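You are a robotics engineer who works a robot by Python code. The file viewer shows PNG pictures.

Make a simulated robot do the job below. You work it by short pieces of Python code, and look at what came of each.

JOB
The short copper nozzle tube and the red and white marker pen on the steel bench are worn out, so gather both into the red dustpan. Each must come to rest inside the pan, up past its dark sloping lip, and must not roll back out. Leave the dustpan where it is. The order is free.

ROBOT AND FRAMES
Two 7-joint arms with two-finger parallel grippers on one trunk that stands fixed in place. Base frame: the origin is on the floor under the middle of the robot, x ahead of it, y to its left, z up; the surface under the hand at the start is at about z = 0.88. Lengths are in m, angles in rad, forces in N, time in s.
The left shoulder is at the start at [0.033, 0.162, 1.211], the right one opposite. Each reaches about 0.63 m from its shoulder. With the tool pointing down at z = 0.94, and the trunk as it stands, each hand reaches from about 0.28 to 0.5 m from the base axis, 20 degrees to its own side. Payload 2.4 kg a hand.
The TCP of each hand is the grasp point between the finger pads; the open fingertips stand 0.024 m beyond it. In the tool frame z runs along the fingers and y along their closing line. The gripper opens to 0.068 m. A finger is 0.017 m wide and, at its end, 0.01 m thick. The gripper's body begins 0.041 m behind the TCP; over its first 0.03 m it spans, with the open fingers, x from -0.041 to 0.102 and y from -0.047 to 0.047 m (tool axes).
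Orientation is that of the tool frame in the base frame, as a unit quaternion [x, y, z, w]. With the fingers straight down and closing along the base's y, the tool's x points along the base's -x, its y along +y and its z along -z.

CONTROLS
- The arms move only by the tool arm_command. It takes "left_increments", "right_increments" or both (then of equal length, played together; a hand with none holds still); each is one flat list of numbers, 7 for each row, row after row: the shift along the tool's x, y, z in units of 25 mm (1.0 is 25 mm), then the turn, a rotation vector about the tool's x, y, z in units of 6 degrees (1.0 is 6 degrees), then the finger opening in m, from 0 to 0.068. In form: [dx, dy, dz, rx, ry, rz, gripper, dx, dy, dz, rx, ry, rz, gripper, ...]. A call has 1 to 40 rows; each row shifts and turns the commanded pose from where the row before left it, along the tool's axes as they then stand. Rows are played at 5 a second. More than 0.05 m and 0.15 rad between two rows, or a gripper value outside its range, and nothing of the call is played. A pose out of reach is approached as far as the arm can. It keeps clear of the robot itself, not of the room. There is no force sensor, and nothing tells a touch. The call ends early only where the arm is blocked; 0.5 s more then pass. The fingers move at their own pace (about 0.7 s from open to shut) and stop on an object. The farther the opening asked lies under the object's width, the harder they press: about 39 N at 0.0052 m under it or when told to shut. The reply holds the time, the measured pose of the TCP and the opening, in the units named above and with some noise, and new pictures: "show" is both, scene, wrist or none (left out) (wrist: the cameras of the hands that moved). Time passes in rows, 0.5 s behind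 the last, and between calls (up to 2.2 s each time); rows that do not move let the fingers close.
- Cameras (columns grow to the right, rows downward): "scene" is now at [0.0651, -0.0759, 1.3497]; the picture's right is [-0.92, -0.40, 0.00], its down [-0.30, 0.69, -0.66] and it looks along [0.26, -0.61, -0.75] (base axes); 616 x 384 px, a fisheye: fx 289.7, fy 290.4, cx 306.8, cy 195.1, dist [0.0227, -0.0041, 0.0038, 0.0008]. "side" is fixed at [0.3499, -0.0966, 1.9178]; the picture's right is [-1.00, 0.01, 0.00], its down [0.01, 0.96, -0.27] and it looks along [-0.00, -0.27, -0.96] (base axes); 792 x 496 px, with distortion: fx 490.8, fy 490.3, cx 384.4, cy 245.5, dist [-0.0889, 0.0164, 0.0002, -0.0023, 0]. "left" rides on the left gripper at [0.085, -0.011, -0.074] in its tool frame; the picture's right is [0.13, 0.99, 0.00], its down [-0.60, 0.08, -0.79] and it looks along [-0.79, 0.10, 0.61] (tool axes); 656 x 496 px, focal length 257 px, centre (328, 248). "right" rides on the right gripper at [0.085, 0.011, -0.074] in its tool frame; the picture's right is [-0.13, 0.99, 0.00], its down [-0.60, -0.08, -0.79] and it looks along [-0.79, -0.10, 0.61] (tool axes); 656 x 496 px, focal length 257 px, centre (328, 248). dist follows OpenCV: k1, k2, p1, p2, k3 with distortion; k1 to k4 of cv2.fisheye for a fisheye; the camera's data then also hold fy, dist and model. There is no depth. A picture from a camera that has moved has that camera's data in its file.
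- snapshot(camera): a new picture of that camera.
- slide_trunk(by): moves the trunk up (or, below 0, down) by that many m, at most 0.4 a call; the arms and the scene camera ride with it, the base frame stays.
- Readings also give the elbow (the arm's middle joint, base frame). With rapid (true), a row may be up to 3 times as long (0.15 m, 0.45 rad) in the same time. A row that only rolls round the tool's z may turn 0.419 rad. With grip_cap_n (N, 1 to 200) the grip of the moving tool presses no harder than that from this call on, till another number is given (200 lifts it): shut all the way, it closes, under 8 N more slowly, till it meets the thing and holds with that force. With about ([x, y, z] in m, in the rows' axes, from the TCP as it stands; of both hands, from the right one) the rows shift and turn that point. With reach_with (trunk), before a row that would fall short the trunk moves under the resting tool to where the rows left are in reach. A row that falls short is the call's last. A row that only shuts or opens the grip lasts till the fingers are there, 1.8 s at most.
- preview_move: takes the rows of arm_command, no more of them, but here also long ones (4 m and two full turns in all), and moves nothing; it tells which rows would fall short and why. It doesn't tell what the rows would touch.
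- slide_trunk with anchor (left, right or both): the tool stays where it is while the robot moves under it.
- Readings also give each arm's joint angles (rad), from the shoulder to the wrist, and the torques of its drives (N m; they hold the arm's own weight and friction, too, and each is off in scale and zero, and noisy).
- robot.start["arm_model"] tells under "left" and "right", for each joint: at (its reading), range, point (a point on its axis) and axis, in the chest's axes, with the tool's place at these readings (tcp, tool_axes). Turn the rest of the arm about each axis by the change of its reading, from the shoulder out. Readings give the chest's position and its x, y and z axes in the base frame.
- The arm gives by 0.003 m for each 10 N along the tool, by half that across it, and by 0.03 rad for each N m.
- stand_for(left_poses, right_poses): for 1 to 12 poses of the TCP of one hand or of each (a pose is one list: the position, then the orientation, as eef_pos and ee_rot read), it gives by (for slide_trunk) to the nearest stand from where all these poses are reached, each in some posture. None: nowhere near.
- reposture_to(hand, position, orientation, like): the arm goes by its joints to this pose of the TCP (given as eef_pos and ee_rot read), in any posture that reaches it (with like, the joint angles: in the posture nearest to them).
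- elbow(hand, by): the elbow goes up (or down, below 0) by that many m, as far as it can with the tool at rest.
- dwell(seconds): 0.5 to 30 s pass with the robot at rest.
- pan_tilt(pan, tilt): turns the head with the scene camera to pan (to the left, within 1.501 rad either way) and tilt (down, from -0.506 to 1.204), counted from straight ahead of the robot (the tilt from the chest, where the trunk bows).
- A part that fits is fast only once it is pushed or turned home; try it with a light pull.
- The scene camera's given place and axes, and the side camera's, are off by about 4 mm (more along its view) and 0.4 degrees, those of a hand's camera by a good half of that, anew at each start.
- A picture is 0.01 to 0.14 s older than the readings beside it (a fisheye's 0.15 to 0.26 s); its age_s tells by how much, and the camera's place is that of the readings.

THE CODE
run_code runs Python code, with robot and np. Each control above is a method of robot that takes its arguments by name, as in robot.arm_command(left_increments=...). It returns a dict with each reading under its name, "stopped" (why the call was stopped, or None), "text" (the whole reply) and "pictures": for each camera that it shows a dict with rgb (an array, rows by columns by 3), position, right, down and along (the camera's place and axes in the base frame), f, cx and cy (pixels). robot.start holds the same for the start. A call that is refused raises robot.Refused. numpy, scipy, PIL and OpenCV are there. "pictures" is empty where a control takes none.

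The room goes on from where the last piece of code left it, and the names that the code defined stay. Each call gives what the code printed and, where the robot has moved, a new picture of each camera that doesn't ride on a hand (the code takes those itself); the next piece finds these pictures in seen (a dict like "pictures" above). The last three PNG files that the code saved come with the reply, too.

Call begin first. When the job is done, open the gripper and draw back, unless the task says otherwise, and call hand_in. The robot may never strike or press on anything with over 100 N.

Request:
begin()

```text
The code runs in /workdir/runs/start0.
time: 0.0
left_eef_pos: [0.2236, -0.0382, 1.1214]
left_ee_rot: [0.0, 1.0, 0.001, -0.001]
left_width: 0.0679
left_joint angles: [1.501, 0.077, -1.133, 2.056, 1.662, -2.007, 1.972]
left_joint torques: [7.17, 0.04, 4.96, -0.48, 0.05, 0.0, 0.02]
left_elbow: [0.2681, 0.1559, 1.1903]
right_eef_pos: [0.2941, -0.3241, 1.1537]
right_ee_rot: [0.0, 1.0, 0.0, -0.002]
right_width: 0.068
right_joint angles: [1.641, 1.374, -1.127, 1.836, 1.7, -2.012, 0.492]
right_joint torques: [4.69, -0.67, 3.16, -0.32, 0.02, -0.03, -0.04]
right_elbow: [0.1053, -0.3912, 1.2247]
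trunk travel left (down, up): [-0.425, 0.424]
chest position: [0.019, -0.0032, 1.2117]
chest axes: [[0.9984, 0.0001, -0.0572], [0.0, 1.0, 0.0024], [0.0572, -0.0024, 0.9984]]
head pan, tilt: [-1.159, 0.843]
at 0 s; pictures: scene, side
```

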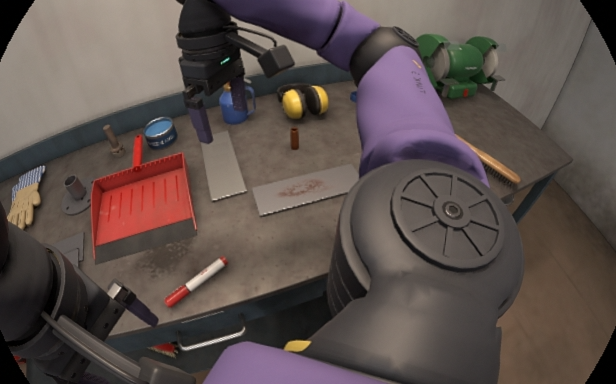

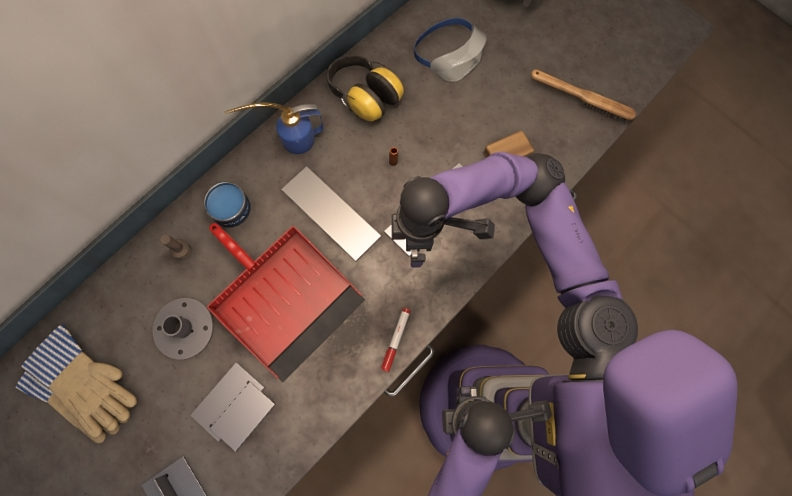

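```python
from PIL import Image
import cv2
print(robot.start.keys())
for k,p in robot.start['pictures'].items():
    print(k,{a:(b if a!='rgb' else b.shape) for a,b in p.items()})
print(robot.start['arm_model'])
def save(img,name,crop=None,s=1):
    if crop is not None:
        x0,y0,x1,y1=crop
        img=img[y0:y1,x0:x1]
    if s!=1: img=cv2.resize(img,None,fx=s,fy=s,interpolation=cv2.INTER_CUBIC)
    Image.fromarray(img).save(name)
P=robot.start['pictures']
save(P['side']['rgb'],'a.png',(180,100,480,400),3.5)
save(P['scene']['rgb'],'b.png',(70,80,370,330),3.5)
```

```text
dict_keys(['stopped', 'text', 'time', 'left_eef_pos', 'left_ee_rot', 'left_width', 'left_joint angles', 'left_joint torques', 'left_elbow', 'right_eef_pos', 'right_ee_rot', 'right_width', 'right_joint angles', 'right_joint torques', 'right_elbow', 'trunk travel left (down, up)', 'chest position', 'chest axes', 'head pan, tilt', 'pictures', 'arm_model'])
scene {'position': array([ 0.0651, -0.0759,  1.3497]), 'right': array([-0.9161, -0.4009,  0.0027]), 'down': array([-0.302 ,  0.6857, -0.6623]), 'along': array([ 0.2637, -0.6076, -0.7492]), 'f': 289.7, 'cx': 306.8, 'cy': 195.1, 'fy': 290.4, 'dist': array([ 0.0227, -0.0041,  0.0038,  0.0008]), 'model': 'fisheye', 'age_s': 0.243, 'rgb': (384, 616, 3)}
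right {'position': array([ 0.2114, -0.3142,  1.2284]), 'right': array([ 1.283e-01,  9.918e-01, -9.000e-04]), 'down': array([ 0.6057, -0.0777,  0.7919]), 'along': array([ 0.7853, -0.1021, -0.6107]), 'f': 256.7, 'cx': 328.0, 'cy': 248.0, 'age_s': 0.021, 'rgb': (496, 656, 3)}
left {'position': array([ 0.1393, -0.0508,  1.1972]), 'right': array([-1.284e-01,  9.917e-01,  9.000e-04]), 'down': array([0.6045, 0.0775, 0.7928]), 'along': array([ 0.7862,  0.1023, -0.6095]), 'f': 256.7, 'cx': 328.0, 'cy': 248.0, 'age_s': 0.031, 'rgb': (496, 656, 3)}
side {'position': array([ 0.3499, -0.0966,  1.9178]), 'right': array([-0.9999,  0.0145,  0.    ]), 'down': array([ 0.014 ,  0.9633, -0.268 ]), 'along': array([-0.0039, -0.2679, -0.9634]), 'f': 490.8, 'cx': 384.4, 'cy': 245.5, 'fy': 490.3, 'dist': array([-0.0889,  0.0164,  0.0002, -0.0023,  0.    ]), 'model': 'radial', 'age_s': 0.019, 'rgb': (496, 792, 3)}
{'left': {'at': [1.50186, 0.07749, -1.13202, 2.05687, 1.66155, -2.00643, 1.97135], 'range': [[-1.15192, 2.96706], [-0.40143, 2.56563], [-2.56563, 2.56563], [0.03491, 2.51327], [-2.86234, 2.86234], [-2.00713, 2.00713], [-3.00197, 3.00197]], 'point': [[0.0152, 0.104, -0.0001], [0.0152, 0.1651, -0.0003], [0.0866, 0.1707, -0.0049], [0.2558, 0.16, -0.0047], [0.2533, 0.0919, 0.0274], [0.1964, -0.0333, 0.0879], [0.1997, -0.0335, 0.033]], 'axis': [[-0.0001, -1.0, 0.0024], [0.065, 0.0024, 0.9979], [-0.9949, -0.0772, 0.0649], [-0.026, -0.4257, -0.9045], [0.3785, 0.8332, -0.403], [-0.919, 0.39, -0.0569], [-0.0602, 0.0036, 0.9982]], 'slides': [False, False, False, False, False, False, False], 'tcp': [0.2064, -0.0339, -0.0778], 'tool_axes': [[-0.9982, 0.0, -0.0602], [0.0003, 1.0, -0.0036], [0.0602, -0.0036, -0.9982]]}, 'right': {'at': [1.64096, 1.3734, -1.12678, 1.83644, 1.70047, -2.01219, 0.49201],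 'range': [[-1.15192, 2.96706], [-0.40143, 2.56563], [-2.56563, 2.56563], [0.03491, 2.51327], [-2.86234, 2.86234], [-2.00713, 2.00713], [-3.00197, 3.00197]], 'point': [[0.0152, -0.0982, 0.0004], [0.0152, -0.1593, 0.0005], [0.0292, -0.2297, 0.0017], [0.0842, -0.3892, 0.0175], [0.1495, -0.3825, 0.0546], [0.2651, -0.318, 0.1255], [0.2683, -0.3183, 0.0706]], 'axis': [[-0.0001, -1.0, 0.0024], [0.0741, -0.0024, -0.9972], [0.1954, -0.9806, 0.0169], [-0.487, -0.0821, 0.8695], [0.7701, 0.4293, 0.4718], [0.4716, -0.8812, 0.0321], [0.0594, -0.0046, -0.9982]], 'slides': [False, False, False, False, False, False, False], 'tcp': [0.2749, -0.3188, -0.0402], 'tool_axes': [[-0.9982, -0.0003, -0.0594], [0.0, 1.0, -0.0046], [0.0594, -0.0046, -0.9982]]}}
at 0 s; pictures: a.png, b.png
```

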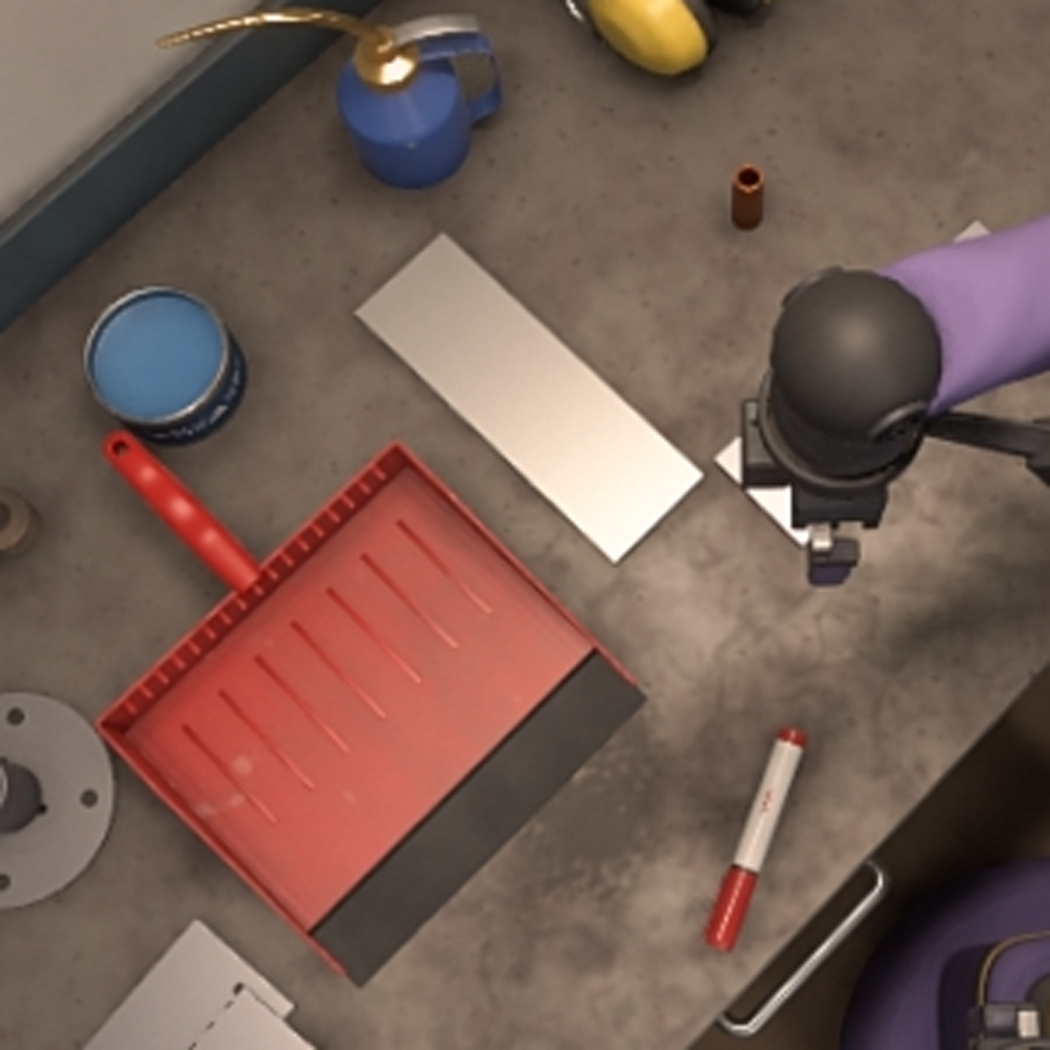

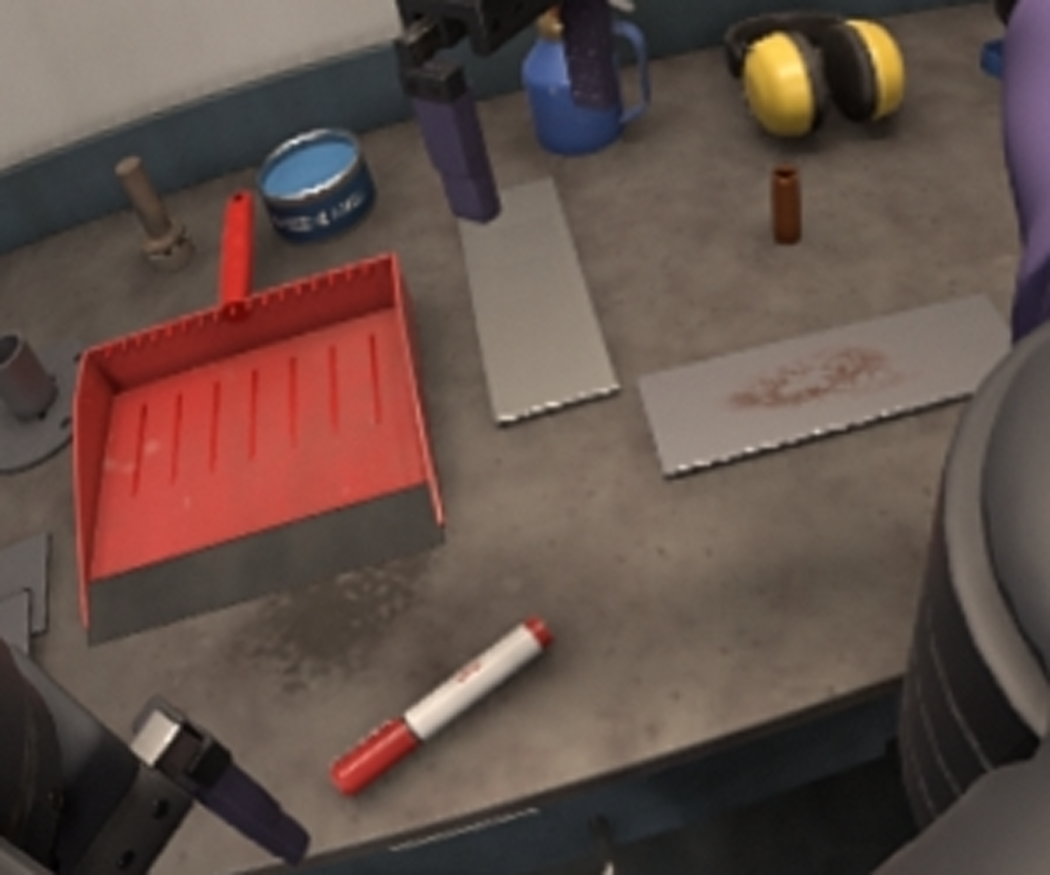

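```python
from scipy.spatial.transform import Rotation as Rot
np.set_printoptions(precision=4,suppress=True)
def ray(p,u,v):
    K=np.array([[p['f'],0,p['cx']],[0,p.get('fy',p['f']),p['cy']],[0,0,1.]])
    pt=np.array([[[u,v]]],float)
    m=p.get('model')
    if m=='fisheye': n=cv2.fisheye.undistortPoints(pt,K,np.array(p['dist'],float))[0,0]
    elif m=='radial': n=cv2.undistortPoints(pt,K,np.array(p['dist'],float))[0,0]
    else: n=np.array([(u-p['cx'])/p['f'],(v-p['cy'])/p['f']])
    d=n[0]*np.array(p['right'])+n[1]*np.array(p['down'])+np.array(p['along'])
    return np.array(p['position']),d/np.linalg.norm(d)
def onz(p,u,v,z):
    o,d=ray(p,u,v); return o+d*(z-o[2])/d[2]
def tri(*obs):
    A=np.zeros((3,3));b=np.zeros(3);rs=[]
    for p,u,v in obs:
        o,d=ray(p,u,v);M=np.eye(3)-np.outer(d,d);A+=M;b+=M@o;rs.append((o,M))
    x=np.linalg.solve(A,b)
    return x,[round(float(np.linalg.norm(M@(x-o))),4) for o,M in rs]
def proj(p,X):
    X=np.atleast_2d(np.array(X,float))-np.array(p['position'])
    C=np.stack([X@np.array(p['right']),X@np.array(p['down']),X@np.array(p['along'])],1)
    K=np.array([[p['f'],0,p['cx']],[0,p.get('fy',p['f']),p['cy']],[0,0,1.]])
    m=p.get('model')
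    if m=='fisheye': r=cv2.fisheye.projectPoints(C[None],np.zeros(3),np.zeros(3),K,np.array(p['dist'],float))[0][0]
    else: r=cv2.projectPoints(C,np.zeros(3),np.zeros(3),K,np.array(p['dist'],float) if m=='radial' else np.zeros(5))[0][:,0]
    return r
A=lambda u,v:(P['side'],180+(u+.5)/3.5-.5,100+(v+.5)/3.5-.5)
B=lambda u,v:(P['scene'],70+(u+.5)/3.5-.5,80+(v+.5)/3.5-.5)
pts={'tube top':((748,177),(786,174)),'tube bot':((746,218),(787,236)),
'marker tail':((793,733),(544,628)),'marker cap':((720,945),(340,782)),
'lip R':((646,697),(443,541)),'lip L':((358,987),(90,644)),'lip top R':((594,649),(426,484)),'lip top L':((311,931),(91,580)),
'back top R':((398,444),(394,255)),'back top L':((98,722),(78,355)),
'plate a':((617,563),(499,423)),'plate b':((703,476),(620,388)),'plate c':((443,233),(553,178)),'handle':((118,447),(240,197))}
for k,(a,b) in pts.items(): print(k,*tri(A(*a),B(*b)), onz(*A(*a),0.88))
save(P['right']['rgb'],'a.png');save(P['left']['rgb'],'b.png')
```

```text
tube top [ 0.3219 -0.5863  0.9409] [0.0017, 0.0017] [ 0.3214 -0.6154  0.88  ]
tube bot [ 0.322  -0.5838  0.8875] [0.0022, 0.0022] [ 0.3233 -0.5855  0.88  ]
marker tail [ 0.3015 -0.244   0.8906] [0.0012, 0.0012] [ 0.3014 -0.2444  0.88  ]
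marker cap [ 0.3474 -0.1193  0.8943] [0.0003, 0.0003] [ 0.3474 -0.1193  0.88  ]
lip R [ 0.39   -0.2676  0.8845] [0.0006, 0.0006] [ 0.3904 -0.2678  0.88  ]
lip L [ 0.5596 -0.0984  0.8829] [0.0009, 0.0009] [ 0.5603 -0.0975  0.88  ]
lip top R [ 0.4219 -0.2955  0.8888] [0.0008, 0.0008] [ 0.4222 -0.298   0.88  ]
lip top L [ 0.5867 -0.1302  0.8914] [0.0005, 0.0005] [ 0.5893 -0.13    0.88  ]
back top R [ 0.5366 -0.4159  0.9338] [0.0014, 0.0014] [ 0.5474 -0.432   0.88  ]
back top L [ 0.7063 -0.2446  0.9368] [0.0027, 0.0027] [ 0.7264 -0.2561  0.88  ]
plate a [ 0.407  -0.3508  0.8906] [0.0013, 0.0013] [ 0.4081 -0.3522  0.88  ]
plate b [ 0.3529 -0.4068  0.8895] [0.0019, 0.0019] [ 0.354  -0.4079  0.88  ]
plate c [ 0.5201 -0.5732  0.8932] [0.0017, 0.0017] [ 0.5232 -0.5779  0.88  ]
handle [ 0.7037 -0.4141  0.944 ] [0.002, 0.002] [ 0.7276 -0.433   0.88  ]
at 0 s; pictures: a.png, b.png
```

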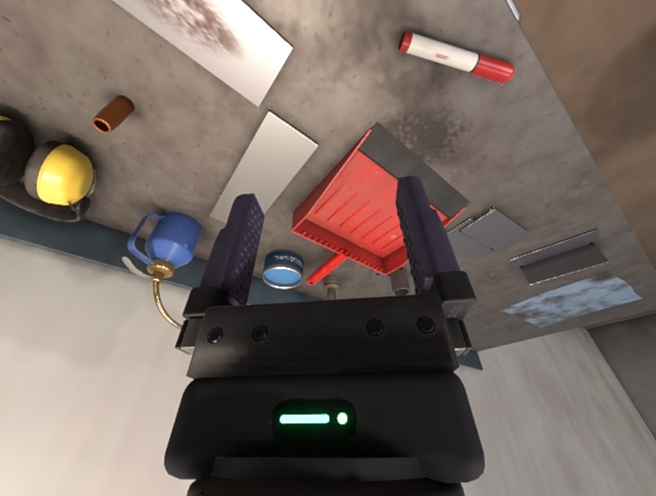

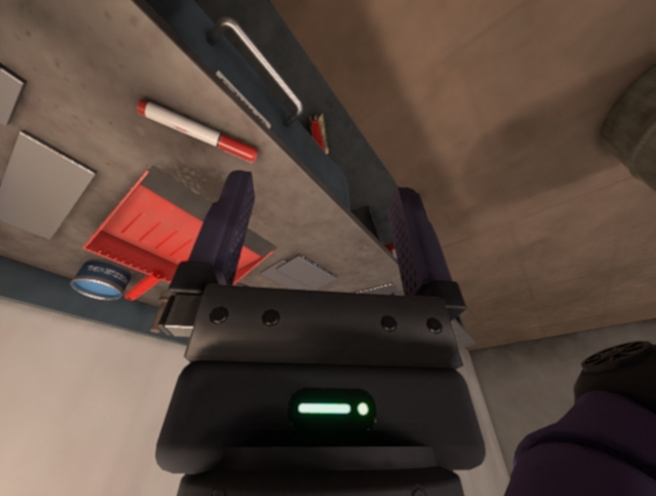

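```python
def Rfrom(z,y):
    z=np.array(z,float);z/=np.linalg.norm(z);y=np.array(y,float);y-=z*(y@z);y/=np.linalg.norm(y)
    return np.stack([np.cross(y,z),y,z],1)
def Rt(head,tilt,camtop=True):
    h=np.radians(head);t=np.radians(tilt)
    d=np.array([np.cos(h),np.sin(h),0]);l=np.array([-np.sin(h),np.cos(h),0])
    return Rfrom(d*np.sin(t)+np.array([0,0,-np.cos(t)]),-l if camtop else l)
def q(R): return Rot.from_matrix(R).as_quat().tolist()
for name,pos,head in [('tube',[0.322,-0.584,0.92],-55),('pan',[0.54,-0.31,0.925],-20),('panc',[0.563,-0.271,0.91],-15),('marker',[0.3245,-0.182,0.905],-20)]:
    for tilt in (0,15,30,45,60):
        for ct in (True,False):
            r=robot.stand_for(right_poses=[pos+q(Rt(head,tilt,ct))])
            print(name,tilt,ct,r['text'].replace('\n',' | ')[:200])
```

```text
tube 0 True by: None
tube 0 False by: None
tube 15 True by: None
tube 15 False by: None
tube 30 True by: -0.2
tube 30 False by: -0.2
tube 45 True by: -0.2
tube 45 False by: -0.2
tube 60 True by: -0.2
tube 60 False by: -0.2
pan 0 True by: None
pan 0 False by: None
pan 15 True by: None
pan 15 False by: None
pan 30 True by: -0.2
pan 30 False by: -0.2
pan 45 True by: -0.2
pan 45 False by: -0.2
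pan 60 True by: -0.2
pan 60 False by: -0.2
panc 0 True by: None
panc 0 False by: None
panc 15 True by: None
panc 15 False by: None
panc 30 True by: -0.2
panc 30 False by: -0.2
panc 45 True by: -0.2
panc 45 False by: -0.2
panc 60 True by: -0.2
panc 60 False by: -0.2
marker 0 True by: 0.0
marker 0 False by: 0.0
marker 15 True by: 0.0
marker 15 False by: 0.0
marker 30 True by: 0.0
marker 30 False by: 0.0
marker 45 True by: 0.0
marker 45 False by: 0.0
marker 60 True by: 0.0
marker 60 False by: 0.0
at 0 s; pictures: scene, side
```

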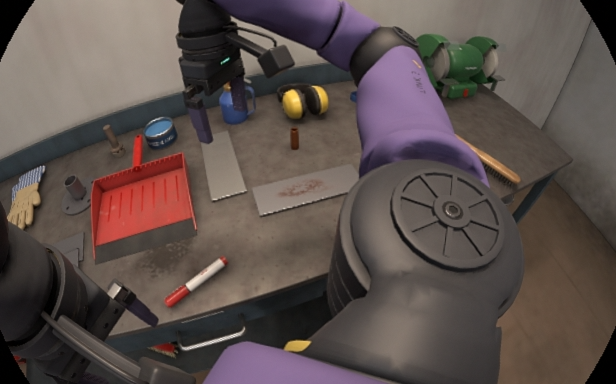

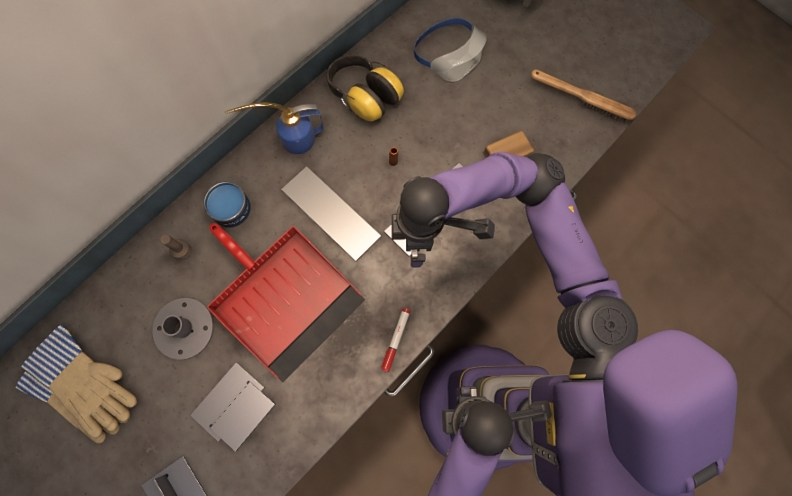

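```python
from scipy.optimize import least_squares
S=dict(robot.start)
def upd(r):
    for k,v in r.items():
        if k not in('pictures','text'): S[k]=v
    return r
def pose(h): return np.array(S[h+'_eef_pos']),Rot.from_quat(S[h+'_ee_rot']).as_matrix()
def rows_to(p0,R0,p1,R1,g,step=0.02,astep=0.1,n=None):
    p1=np.array(p1,float)
    rv=Rot.from_matrix(R0.T@R1).as_rotvec()
    if n is None: n=max(1,int(np.ceil(max(np.linalg.norm(p1-p0)/step,np.linalg.norm(rv)/astep))))
    out=[];R=R0.copy()
    for i in range(n):
        out+=list(R.T@(p1-p0)/n/0.025)+list(rv/n/np.radians(6))+[g]
        R=R@Rot.from_rotvec(rv/n).as_matrix()
    return [float(x) for x in out]
def path(h,wps,g,**k):
    p,R=pose(h);out=[]
    for p1,R1 in wps:
        R1=R if R1 is None else R1
        out+=rows_to(p,R,p1,R1,g,**k);p,R=np.array(p1,float),R1
    return out
def rep(h):
    p,R=pose(h)
    print(h,'p',p,'z',R[:,2],'y',R[:,1],'w',S[h+'_width'],'\n  q',S[h+'_joint angles'],'tq',S[h+'_joint torques'],'elbow',S[h+'_elbow'],'chest',S['chest position'],'stop',S['stopped'])
def go(h,wps,g,show=None,extra={},**k):
    kw={h+'_increments':path(h,wps,g,**k)}
    if show: kw['show']=show
    r=upd(robot.arm_command(**kw,**extra));rep(h);return r
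def pv(h,wps,g,**k):
    r=robot.preview_move(**{h+'_increments':path(h,wps,g,**k)});print(r['text']);return r
AM=robot.start['arm_model']
def fk(h,qq,cp=None,cR=None):
    m=AM[h];cp=np.array(S['chest position']) if cp is None else cp;cR=np.array(S['chest axes']).T if cR is None else cR
    R=np.eye(3);t=np.zeros(3);pts=[]
    for i in range(7):
        a=np.array(m['axis'][i]);a/=np.linalg.norm(a);p=np.array(m['point'][i]);pts.append(cp+cR@(R@p+t))
        Ri=Rot.from_rotvec(a*(qq[i]-m['at'][i])).as_matrix()
        t=t+R@(p-Ri@p);R=R@Ri
    return cp+cR@(R@np.array(m['tcp'])+t),cR@R@np.array(m['tool_axes']).T,np.array(pts)
for h in('left','right'):
    p,R,pts=fk(h,S[h+'_joint angles']);print(p,R,pts,pose(h))
pv('left',[([0.24,0.24,1.12],None)],0.068)
```

```text
[ 0.2205 -0.0368  1.1218] [[-1.     -0.0005  0.0015]
 [-0.0006  1.      0.0005]
 [-0.0015  0.0004 -1.0001]] [[ 0.0342  0.1008  1.211 ]
 [ 0.0342  0.1619  1.2109]
 [ 0.1052  0.1675  1.2022]
 [ 0.2741  0.1567  1.1925]
 [ 0.2735  0.0885  1.2245]
 [ 0.2203 -0.0369  1.2878]
 [ 0.2203 -0.0369  1.2328]] (array([ 0.2236, -0.0382,  1.1214]), array([[-1.   ,  0.   , -0.002],
       [-0.   ,  1.   ,  0.002],
       [ 0.002,  0.002, -1.   ]]))
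[ 0.2911 -0.3221  1.155 ] [[-1.      0.0009  0.0024]
 [ 0.0009  1.     -0.0023]
 [-0.0024 -0.0023 -1.    ]] [[ 0.0342 -0.1014  1.211 ]
 [ 0.0342 -0.1625  1.2109]
 [ 0.0482 -0.2329  1.2112]
 [ 0.1039 -0.3925  1.2234]
 [ 0.1713 -0.3859  1.2567]
 [ 0.2908 -0.3217  1.321 ]
 [ 0.2909 -0.3219  1.266 ]] (array([ 0.2941, -0.3241,  1.1537]), array([[-1.   ,  0.   , -0.004],
       [ 0.   ,  1.   ,  0.   ],
       [ 0.004,  0.   , -1.   ]]))
every row is in reach
at 0 s; pictures: scene, side
```

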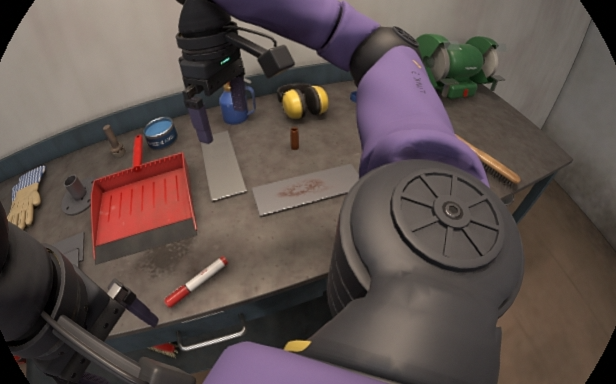

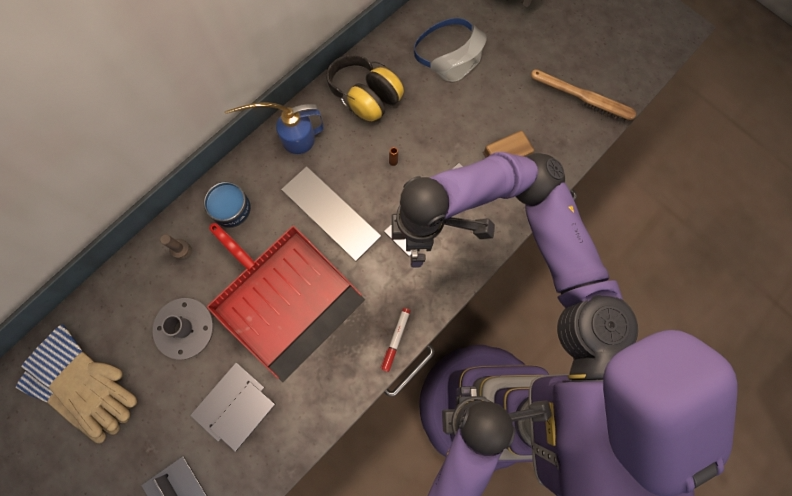

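```python
go('left',[([0.24,0.24,1.12],None)],0.068)
r=upd(robot.slide_trunk(by=-0.06));print(r['text'])
```

```text
left p [0.241  0.239  1.1216] z [-0.002  0.002 -1.   ] y [0.    1.    0.002] w 0.0679 
  q [1.669, 1.428, -1.234, 2.327, 1.841, -1.84, 0.935] tq [3.74, 0.43, 4.5, -0.99, 0.05, 0.0, 0.05] elbow [0.0917, 0.3947, 1.2217] chest [0.0176, -0.0006, 1.2112] stop None
time: 5.2
left_eef_pos: [0.2392, 0.2408, 1.0593]
left_ee_rot: [0.0, 1.0, 0.0, -0.001]
left_width: 0.0679
left_joint angles: [1.213, 1.403, -0.703, 2.354, 1.836, -1.925, 0.967]
left_joint torques: [3.8, 2.16, 3.93, -0.78, 0.04, 0.01, -0.03]
left_elbow: [0.1001, 0.3951, 1.1441]
right_eef_pos: [0.2941, -0.3229, 1.0936]
right_ee_rot: [0.0, 1.0, 0.001, -0.002]
right_width: 0.068
right_joint angles: [1.698, 1.398, -1.155, 1.857, 1.719, -2.009, 0.492]
right_joint torques: [4.33, -0.4, 2.99, -0.14, -0.04, -0.02, -0.08]
right_elbow: [0.1032, -0.3936, 1.1645]
trunk travel left (down, up): [-0.365, 0.484]
chest position: [0.0237, -0.0005, 1.1515]
chest axes: [[0.9966, 0.0, -0.0824], [0.0, 1.0, 0.0004], [0.0824, -0.0004, 0.9966]]
head pan, tilt: [-1.159, 0.843]
at 5 s; pictures: scene, side
```

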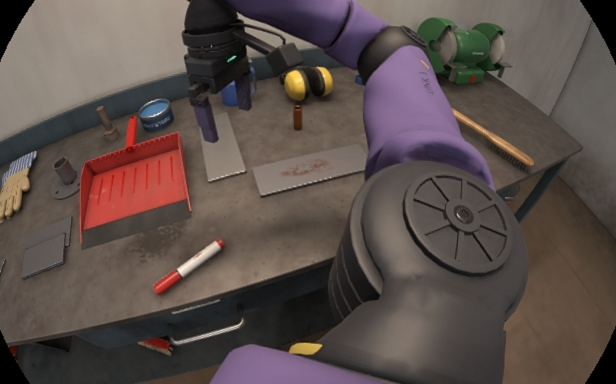

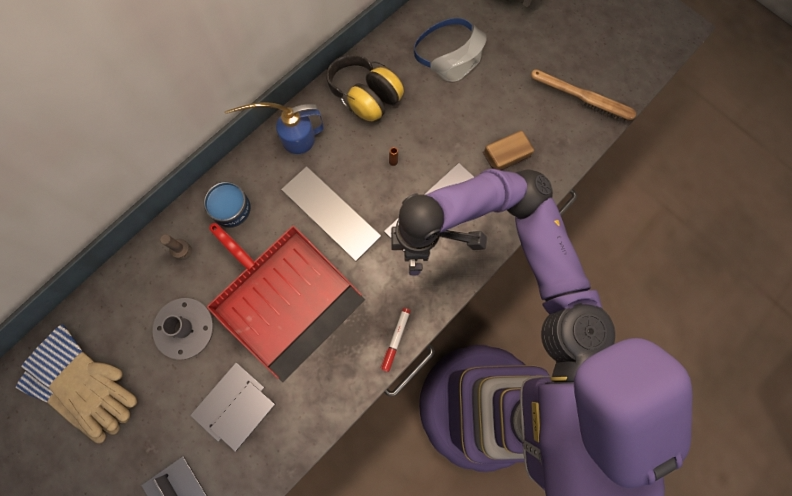

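```python
lim=np.array(AM['right']['range'])
def ik(p,R,q0,cp=None,cR=None,w=0.003,h='right'):
    def f(x):
        pp,RR,pts=fk(h,x,cp,cR)
        return np.r_[pp-p,0.2*Rot.from_matrix(R.T@RR).as_rotvec(),w*(x-q0)]
    r=least_squares(f,np.clip(q0,lim[:,0]+1e-3,lim[:,1]-1e-3),bounds=(lim[:,0],lim[:,1]))
    return r.x,np.linalg.norm(r.fun[:6]),fk(h,r.x,cp,cR)[2][3]
cp=np.array([0.028,0,1.10]);cR=Rot.from_rotvec([0,0.10,0]).as_matrix()
seq=[('mk_hi',[0.3245,-0.182,1.0],70,35),('mk',[0.3245,-0.182,0.91],70,35),('mk_hi',[0.3245,-0.182,1.0],70,35),('mid',[0.43,-0.24,1.0],15,35),('pan_hi',[0.535,-0.303,0.99],-45,35),('pan',[0.535,-0.303,0.915],-45,35),('tube_hi',[0.322,-0.584,1.0],-55,45),('tube',[0.322,-0.584,0.92],-55,45),('pan2',[0.577,-0.225,0.93],-15,45)]
for q0 in ([1.7,1.4,-1.15,1.85,1.72,-2.0,-2.0],[1.7,1.4,-1.15,1.85,1.72,-2.0,2.5],[1.7,1.4,-1.15,1.85,-1.42,2.0,0.]):
    q0=np.array(q0);print()
    for n,p,hd,t in seq:
        q0,e,el=ik(np.array(p),Rt(hd,t),q0,cp,cR);print(n,q0.round(2),round(e,4),el)
```

```text
mk_hi [ 0.84  0.77 -0.11  2.32  1.59 -2.01 -3.  ] 0.0723 [ 0.1799 -0.324   0.9891]
mk [ 2.26  1.19 -2.57  2.33  1.2  -0.55 -3.  ] 0.0573 [ 0.1396 -0.3762  1.1385]
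mk_hi [ 2.69  1.22 -2.57  2.44  1.54 -0.78 -3.  ] 0.0732 [ 0.1123 -0.3785  1.1704]
mid [ 2.54  1.06 -2.54  1.87  1.64 -0.74 -2.69] 0.0 [ 0.1434 -0.3604  1.1851]
pan_hi [ 2.11  0.47 -2.53  0.96  1.76 -0.97 -1.92] 0.0001 [ 0.2513 -0.2538  1.1743]
pan [ 1.93  0.45 -2.57  0.94  1.68 -0.83 -1.79] 0.0 [ 0.263  -0.2498  1.1365]
tube_hi [ 2.25  1.65 -2.01  1.36  0.98 -1.09 -2.38] 0.0001 [ 0.0523 -0.3997  1.0921]
tube [ 2.08  1.62 -2.23  1.32  0.95 -0.78 -2.14] 0.0 [ 0.0572 -0.3993  1.0883]
pan2 [ 1.76  0.54 -2.03  1.04  1.13 -0.75 -2.02] 0.0001 [ 0.2605 -0.2623  1.1078]

mk_hi [ 1.48  1.4  -1.2   2.1   1.95 -1.21  2.59] 0.0001 [ 0.1086 -0.3908  1.0966]
mk [ 1.26  1.4  -1.36  2.08  1.79 -0.93  2.46] 0.0 [ 0.1069 -0.3904  1.0784]
mk_hi [ 1.48  1.4  -1.2   2.1   1.95 -1.21  2.59] 0.0 [ 0.1085 -0.3909  1.0967]
mid [ 2.48  1.02 -2.57  1.62  2.14 -0.72  3.  ] 0.0423 [ 0.1542 -0.3548  1.1849]
pan_hi [ 1.74  0.42 -2.57  0.03  2.72 -1.07  3.  ] 0.1183 [ 0.2688 -0.2429  1.0945]
pan [ 1.54  0.41 -2.57  0.03  2.86 -0.86  3.  ] 0.1123 [ 0.2632 -0.2426  1.0486]
tube_hi [ 1.85  1.03 -2.57  0.03  2.51 -1.03  3.  ] 0.0591 [ 0.1799 -0.3573  1.103 ]
tube [ 1.48  1.02 -2.57  0.03  2.84 -0.81  3.  ] 0.0577 [ 0.174  -0.3557  1.0518]
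pan2 [ 1.57  0.19 -2.57  0.03  2.73 -0.73  3.  ] 0.0517 [ 0.2777 -0.1894  1.0541]

mk_hi [ 1.45  1.4  -1.18  2.1  -1.2   1.22 -0.55] 0.0001 [ 0.1086 -0.3908  1.0958]
mk [ 1.24  1.4  -1.34  2.08 -1.35  0.94 -0.68] 0.0 [ 0.1066 -0.3904  1.0776]
mk_hi [ 1.46  1.4  -1.18  2.1  -1.2   1.22 -0.55] 0.0 [ 0.1085 -0.3909  1.0958]
mid [ 1.49  1.21 -1.21  1.87 -1.8   1.21  0.41] 0.0001 [ 0.1501 -0.3747  1.0902]
pan_hi [ 1.64  0.63 -1.37  0.97 -2.24  1.43  1.11] 0.0001 [ 0.2512 -0.2802  1.099 ]
pan [ 1.48  0.62 -1.41  0.94 -2.29  1.27  1.2 ] 0.0 [ 0.2497 -0.278   1.0649]
tube_hi [ 1.53  1.65 -1.38  1.36 -2.11  1.04  0.8 ] 0.0001 [ 0.051  -0.3998  1.1037]
tube [ 1.37  1.61 -1.56  1.32 -2.17  0.75  1.04] 0.0 [ 0.0589 -0.3994  1.095 ]
pan2 [ 1.55  0.58 -1.59  1.05 -2.25  0.92  0.98] 0.0001 [ 0.2557 -0.2694  1.0743]
at 5 s; pictures: none, as the robot has not moved
```

```python
p=np.array([0.38,-0.27,1.10]);R=Rt(15,35)
ql,e,el=ik(p,R,np.array([1.5,1.3,-1.15,1.9,-1.6,1.4,0.2]));print(ql,e,el)
r=upd(robot.reposture_to(hand='right',position=p.tolist(),orientation=q(R),like=ql.tolist()));rep('right')
w1=robot.snapshot(camera='right')['pictures']['right'];save(w1['rgb'],'a.png',s=1.6)
```

```text
[ 1.5469  1.3967 -1.092   1.985  -1.6298  1.3442  0.3348] 1.7698589159379658e-05 [ 0.1041 -0.3914  1.1566]
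right p [ 0.3792 -0.2702  1.0986] z [ 0.5528  0.1437 -0.8208] y [ 0.2566 -0.9665  0.0037] w 0.068 
  q [1.695, 1.403, -1.211, 2.0, -1.607, 1.356, 0.353] tq [4.86, -0.99, 3.54, -0.57, -0.13, -0.54, -0.08] elbow [0.1074, -0.3942, 1.1534] chest [0.0249, -0.0016, 1.1436] stop None
at 10 s; pictures: scene, side, a.png
```

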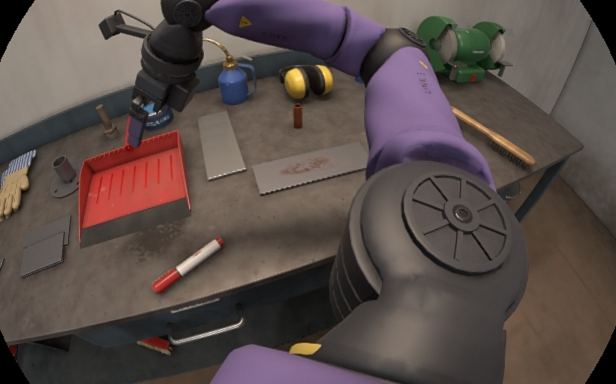

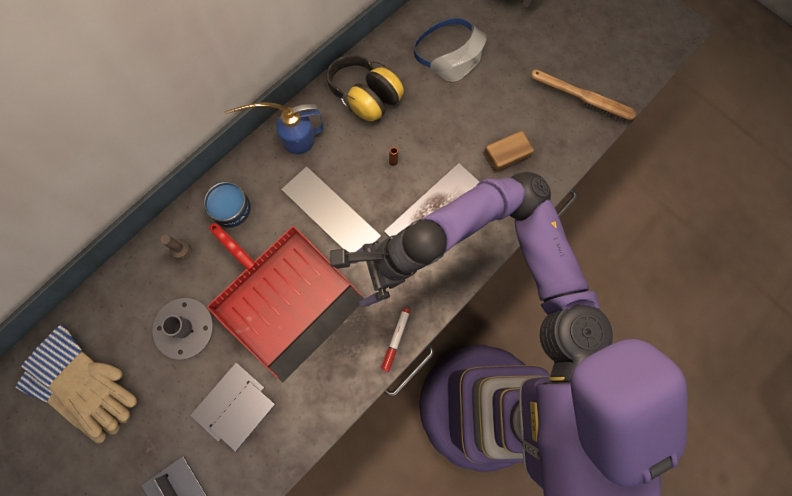

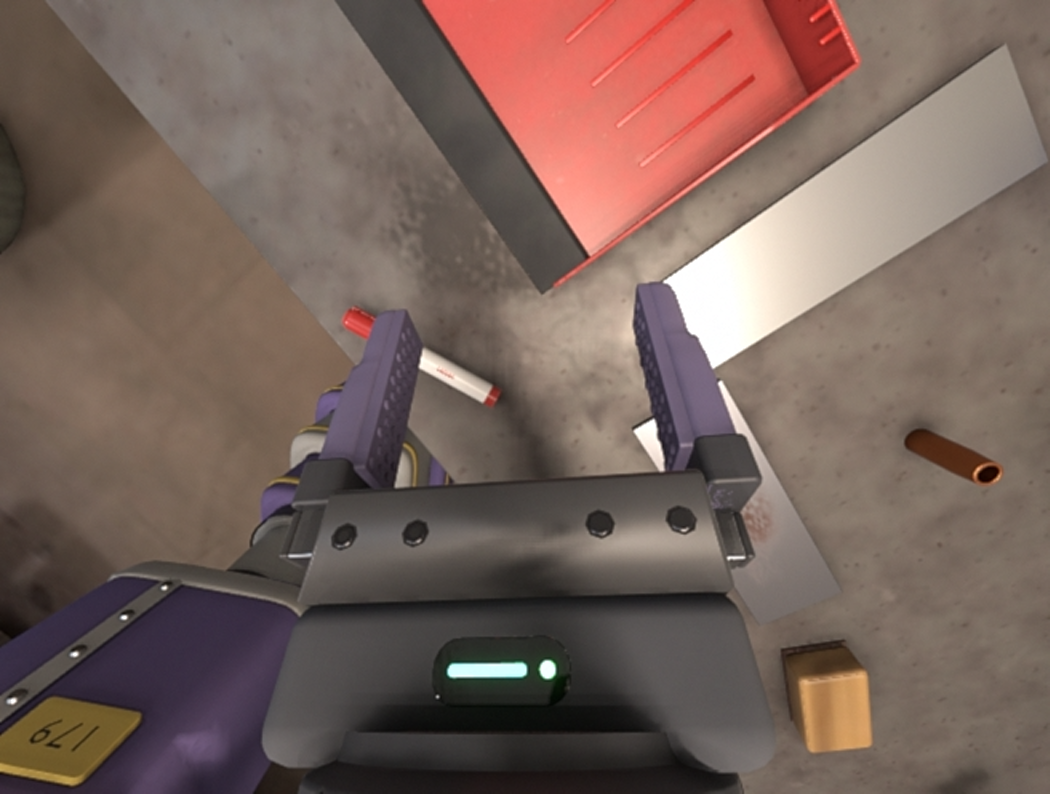

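```python
r=upd(robot.slide_trunk(by=-0.045));rep('right');print(S['chest axes'])
wp=[([0.50,-0.28,1.03],Rt(-30,45))]
pv('right',wp,0.068)
r=go('right',wp,0.068)
w2=robot.snapshot(camera='right')['pictures']['right'];save(w2['rgb'],'a.png',s=1.6)
```

```text
right p [ 0.3801 -0.2705  1.0553] z [ 0.5537  0.1502 -0.819 ] y [ 0.2603 -0.9655 -0.0011] w 0.068 
  q [1.199, 1.353, -0.618, 2.026, -1.67, 1.475, 0.351] tq [5.06, 1.58, 3.25, -0.53, -0.22, -0.5, -0.04] elbow [0.1119, -0.3906, 1.0863] chest [0.0296, 0.0005, 1.1022] stop None
[[0.994, 0.0, -0.1092], [0.0, 1.0, 0.0003], [0.1092, -0.0003, 0.994]]
every row is in reach
right p [ 0.5015 -0.2795  1.0275] z [ 0.6132 -0.3573 -0.7045] y [-0.501  -0.8654  0.0028] w 0.068 
  q [1.342, 0.82, -0.873, 1.611, -2.522, 1.632, 0.991] tq [8.5, 1.13, 3.42, 1.13, -0.41, -0.29, -0.08] elbow [0.2197, -0.3239, 1.0572] chest [0.0316, 0.0006, 1.1012] stop None
at 13 s; pictures: scene, side, a.png
```

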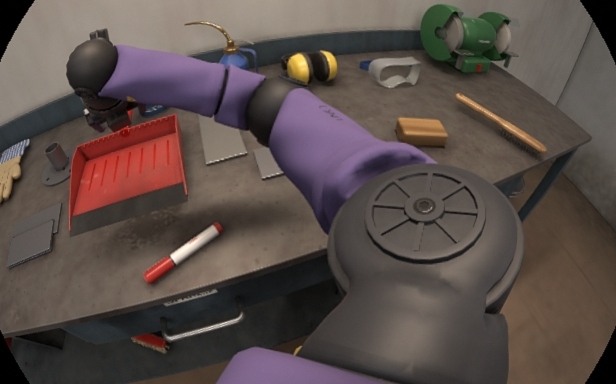

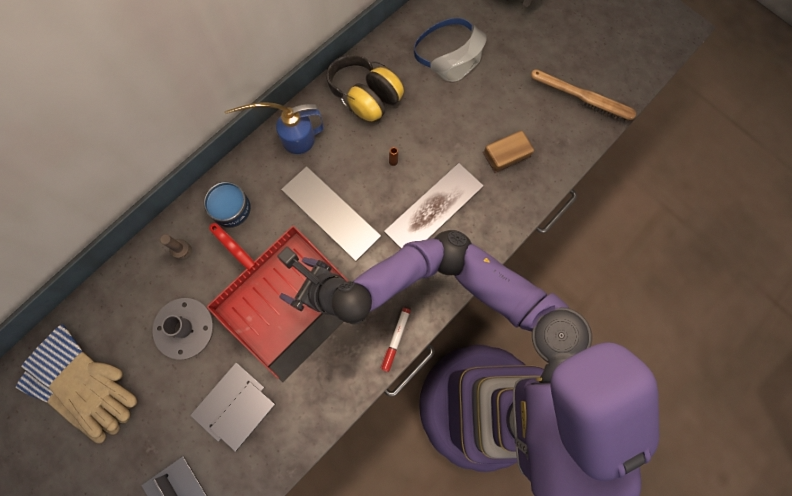

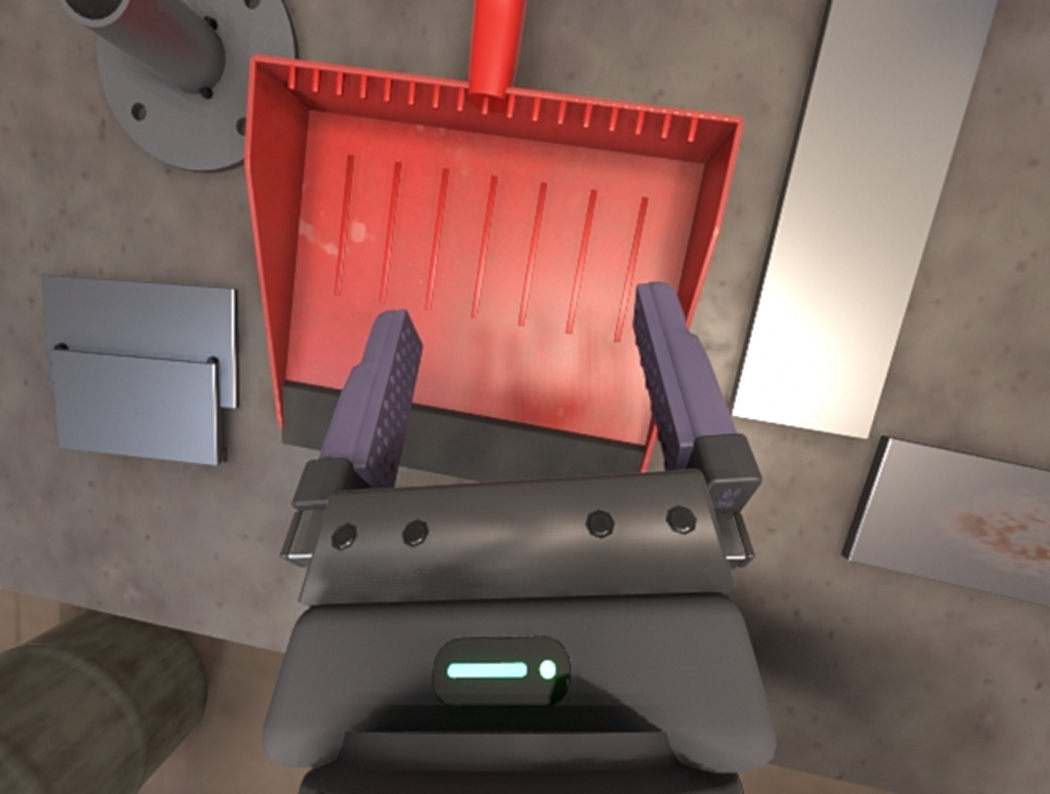

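```python
W=lambda p,u,v,s=1.6:(p,(u+.5)/s-.5,(v+.5)/s-.5)
sc2=seen['scene']
d={'lip top R':[W(w1,590,258),W(w2,646,446),A(594,649),B(426,484)],
'lip top L':[W(w2,285,380),A(311,931),B(91,580)],
'lip L':[W(w2,282,443),A(358,987),B(90,644)],
'lip R':[W(w1,542,294),A(646,697),B(443,541),(P['right'],377,122)],
'floor back R':[W(w1,808,96),W(w2,703,164)],
'floor back L':[W(w2,310,110),B(113,397)],
'top back R':[W(w1,860,63),W(w2,743,119),A(398,444),B(394,255)],
'rib1 front':[W(w1,641,165),W(w2,618,342),A(490,612),B(378,423)],
'rib1 back':[W(w1,752,77),W(w2,644,198),A(400,521),B(373,335)],
'rib2 front':[W(w1,618,127),W(w2,569,334),A(455,647),B(336,434)],
'rib2 back':[W(w1,731,33),W(w2,594,190),A(364,555),B(333,346)],
'rib3 front':[W(w1,593,86),W(w2,521,326),A(419,683),B(295,446)],
'rib7 front':[W(w2,337,295),A(274,823),B(135,494)],
'rib7 back':[W(w2,351,155),A(186,726),B(144,405)],
'tube top':[W(w1,987,472),A(748,177),B(786,174),(P['right'],101,125)],
'plate b':[W(w2,867,437),A(703,476),B(620,388),(P['right'],318,144)],
}
for k,o in d.items():
    print(k,*tri(*o))
    hs=[x for x in o if x[0].get('model') is None]
    if len(hs)>1: print('    hand only',*tri(*hs))
save(sc2['rgb'],'a.png',(50,100,250,300),5)
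save(w2['rgb'],'b.png',(140,20,480,300),3)
```

```text
lip top R [ 0.4205 -0.2966  0.8889] [0.0033, 0.001, 0.0011, 0.0024]
    hand only [ 0.4179 -0.2982  0.8795] [0.0006, 0.0006]
lip top L [ 0.587  -0.1306  0.8898] [0.0013, 0.0009, 0.001]
lip L [ 0.5579 -0.0984  0.8842] [0.0017, 0.0018, 0.0008]
lip R [ 0.3887 -0.2685  0.8841] [0.0022, 0.0021, 0.0013, 0.0026]
    hand only [ 0.387  -0.2695  0.8854] [0.0017, 0.0017]
floor back R [ 0.5412 -0.4211  0.8697] [0.0009, 0.0009]
    hand only [ 0.5412 -0.4211  0.8697] [0.0009, 0.0009]
floor back L [ 0.7016 -0.2465  0.8903] [0.0019, 0.0019]
top back R [ 0.5368 -0.4159  0.9322] [0.0018, 0.0017, 0.0011, 0.0021]
    hand only [ 0.5396 -0.421   0.9215] [0.0003, 0.0003]
rib1 front [ 0.4835 -0.3195  0.8886] [0.002, 0.0009, 0.002, 0.0003]
    hand only [ 0.4829 -0.32    0.8826] [0.0007, 0.0007]
rib1 back [ 0.5416 -0.3777  0.8887] [0.0024, 0.0024, 0.0015, 0.0024]
    hand only [ 0.5449 -0.3804  0.8751] [0.0003, 0.0003]
rib2 front [ 0.504  -0.2987  0.8893] [0.003, 0.0012, 0.0023, 0.0007]
    hand only [ 0.5041 -0.2991  0.8797] [0.0013, 0.0013]
rib2 back [ 0.5623 -0.3569  0.8897] [0.0028, 0.0018, 0.0018, 0.002]
    hand only [ 0.5669 -0.36    0.8734] [0.0006, 0.0006]
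rib3 front [ 0.5249 -0.2777  0.8889] [0.0033, 0.001, 0.003, 0.0014]
    hand only [ 0.5255 -0.2774  0.8788] [0.0013, 0.0013]
rib7 front [ 0.6099 -0.1937  0.8897] [0.0024, 0.0021, 0.0009]
rib7 back [ 0.6671 -0.2519  0.8908] [0.002, 0.0011, 0.0011]
tube top [ 0.3225 -0.5876  0.9384] [0.003, 0.0013, 0.0024, 0.0019]
    hand only [ 0.3229 -0.5888  0.9365] [0.0024, 0.0024]
plate b [ 0.3614 -0.3808  0.9238] [0.0159, 0.0154, 0.0283, 0.0386]
    hand only [ 0.3835 -0.3639  0.9408] [0.0167, 0.0167]
at 13 s; pictures: a.png, b.png
```

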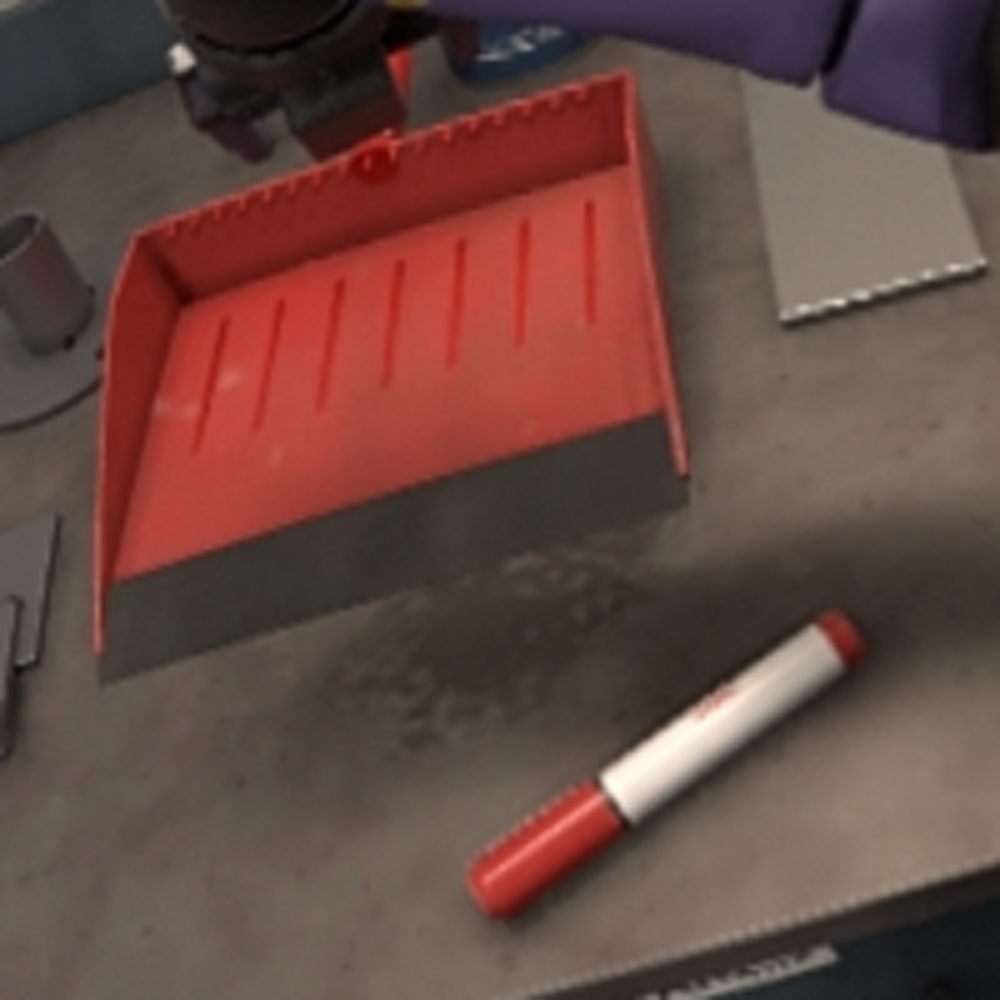

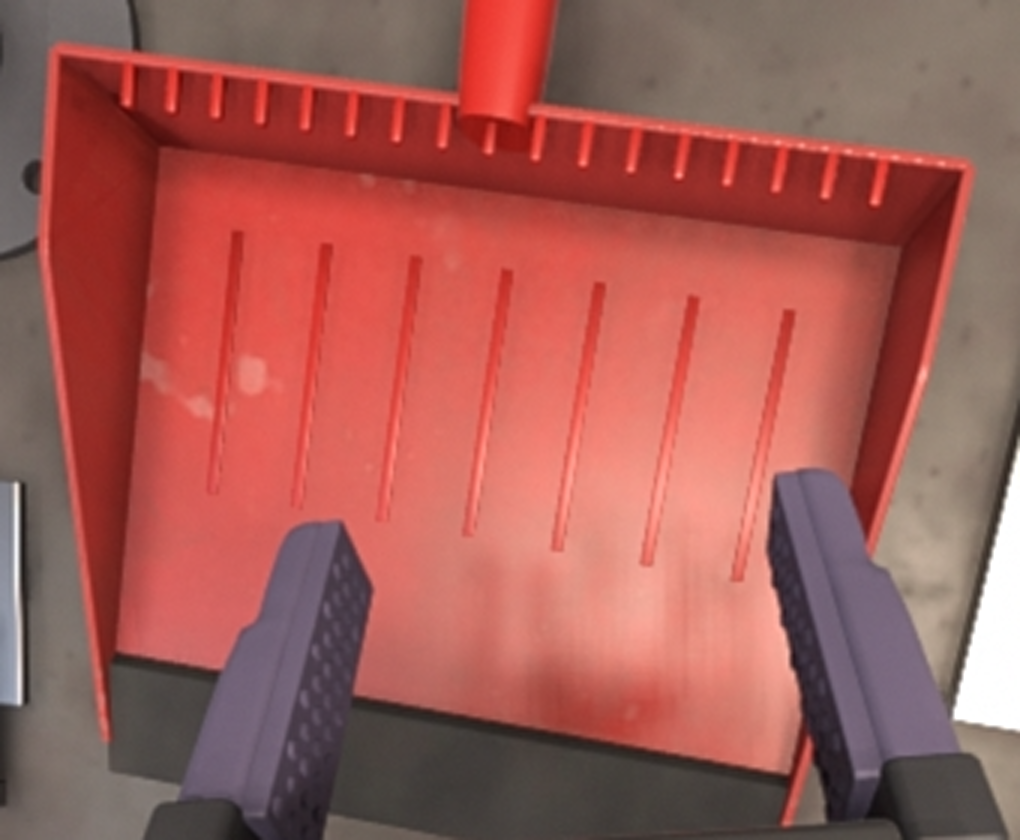

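```python
wp=[([0.42,-0.24,1.03],Rt(15,38)),([0.3245,-0.182,0.99],Rt(70,35))]
r=pv('right',wp,0.05)
if 'every row is in reach' in r['text']:
    r=go('right',wp,0.05)
    w3=robot.snapshot(camera='right')['pictures']['right'];save(w3['rgb'],'a.png',s=1.6)
```

```text
every row is in reach
right p [ 0.3236 -0.1809  0.994 ] z [ 0.1917  0.5464 -0.8153] y [ 0.9408 -0.3389 -0.0059] w 0.0503 
  q [0.941, 1.347, -0.613, 2.145, -1.278, 1.304, -0.496] tq [4.22, 3.02, 3.47, 0.03, 0.23, -0.41, -0.04] elbow [0.112, -0.3941, 1.0719] chest [0.0297, 0.0003, 1.1015] stop None
at 18 s; pictures: scene, side, a.png
```

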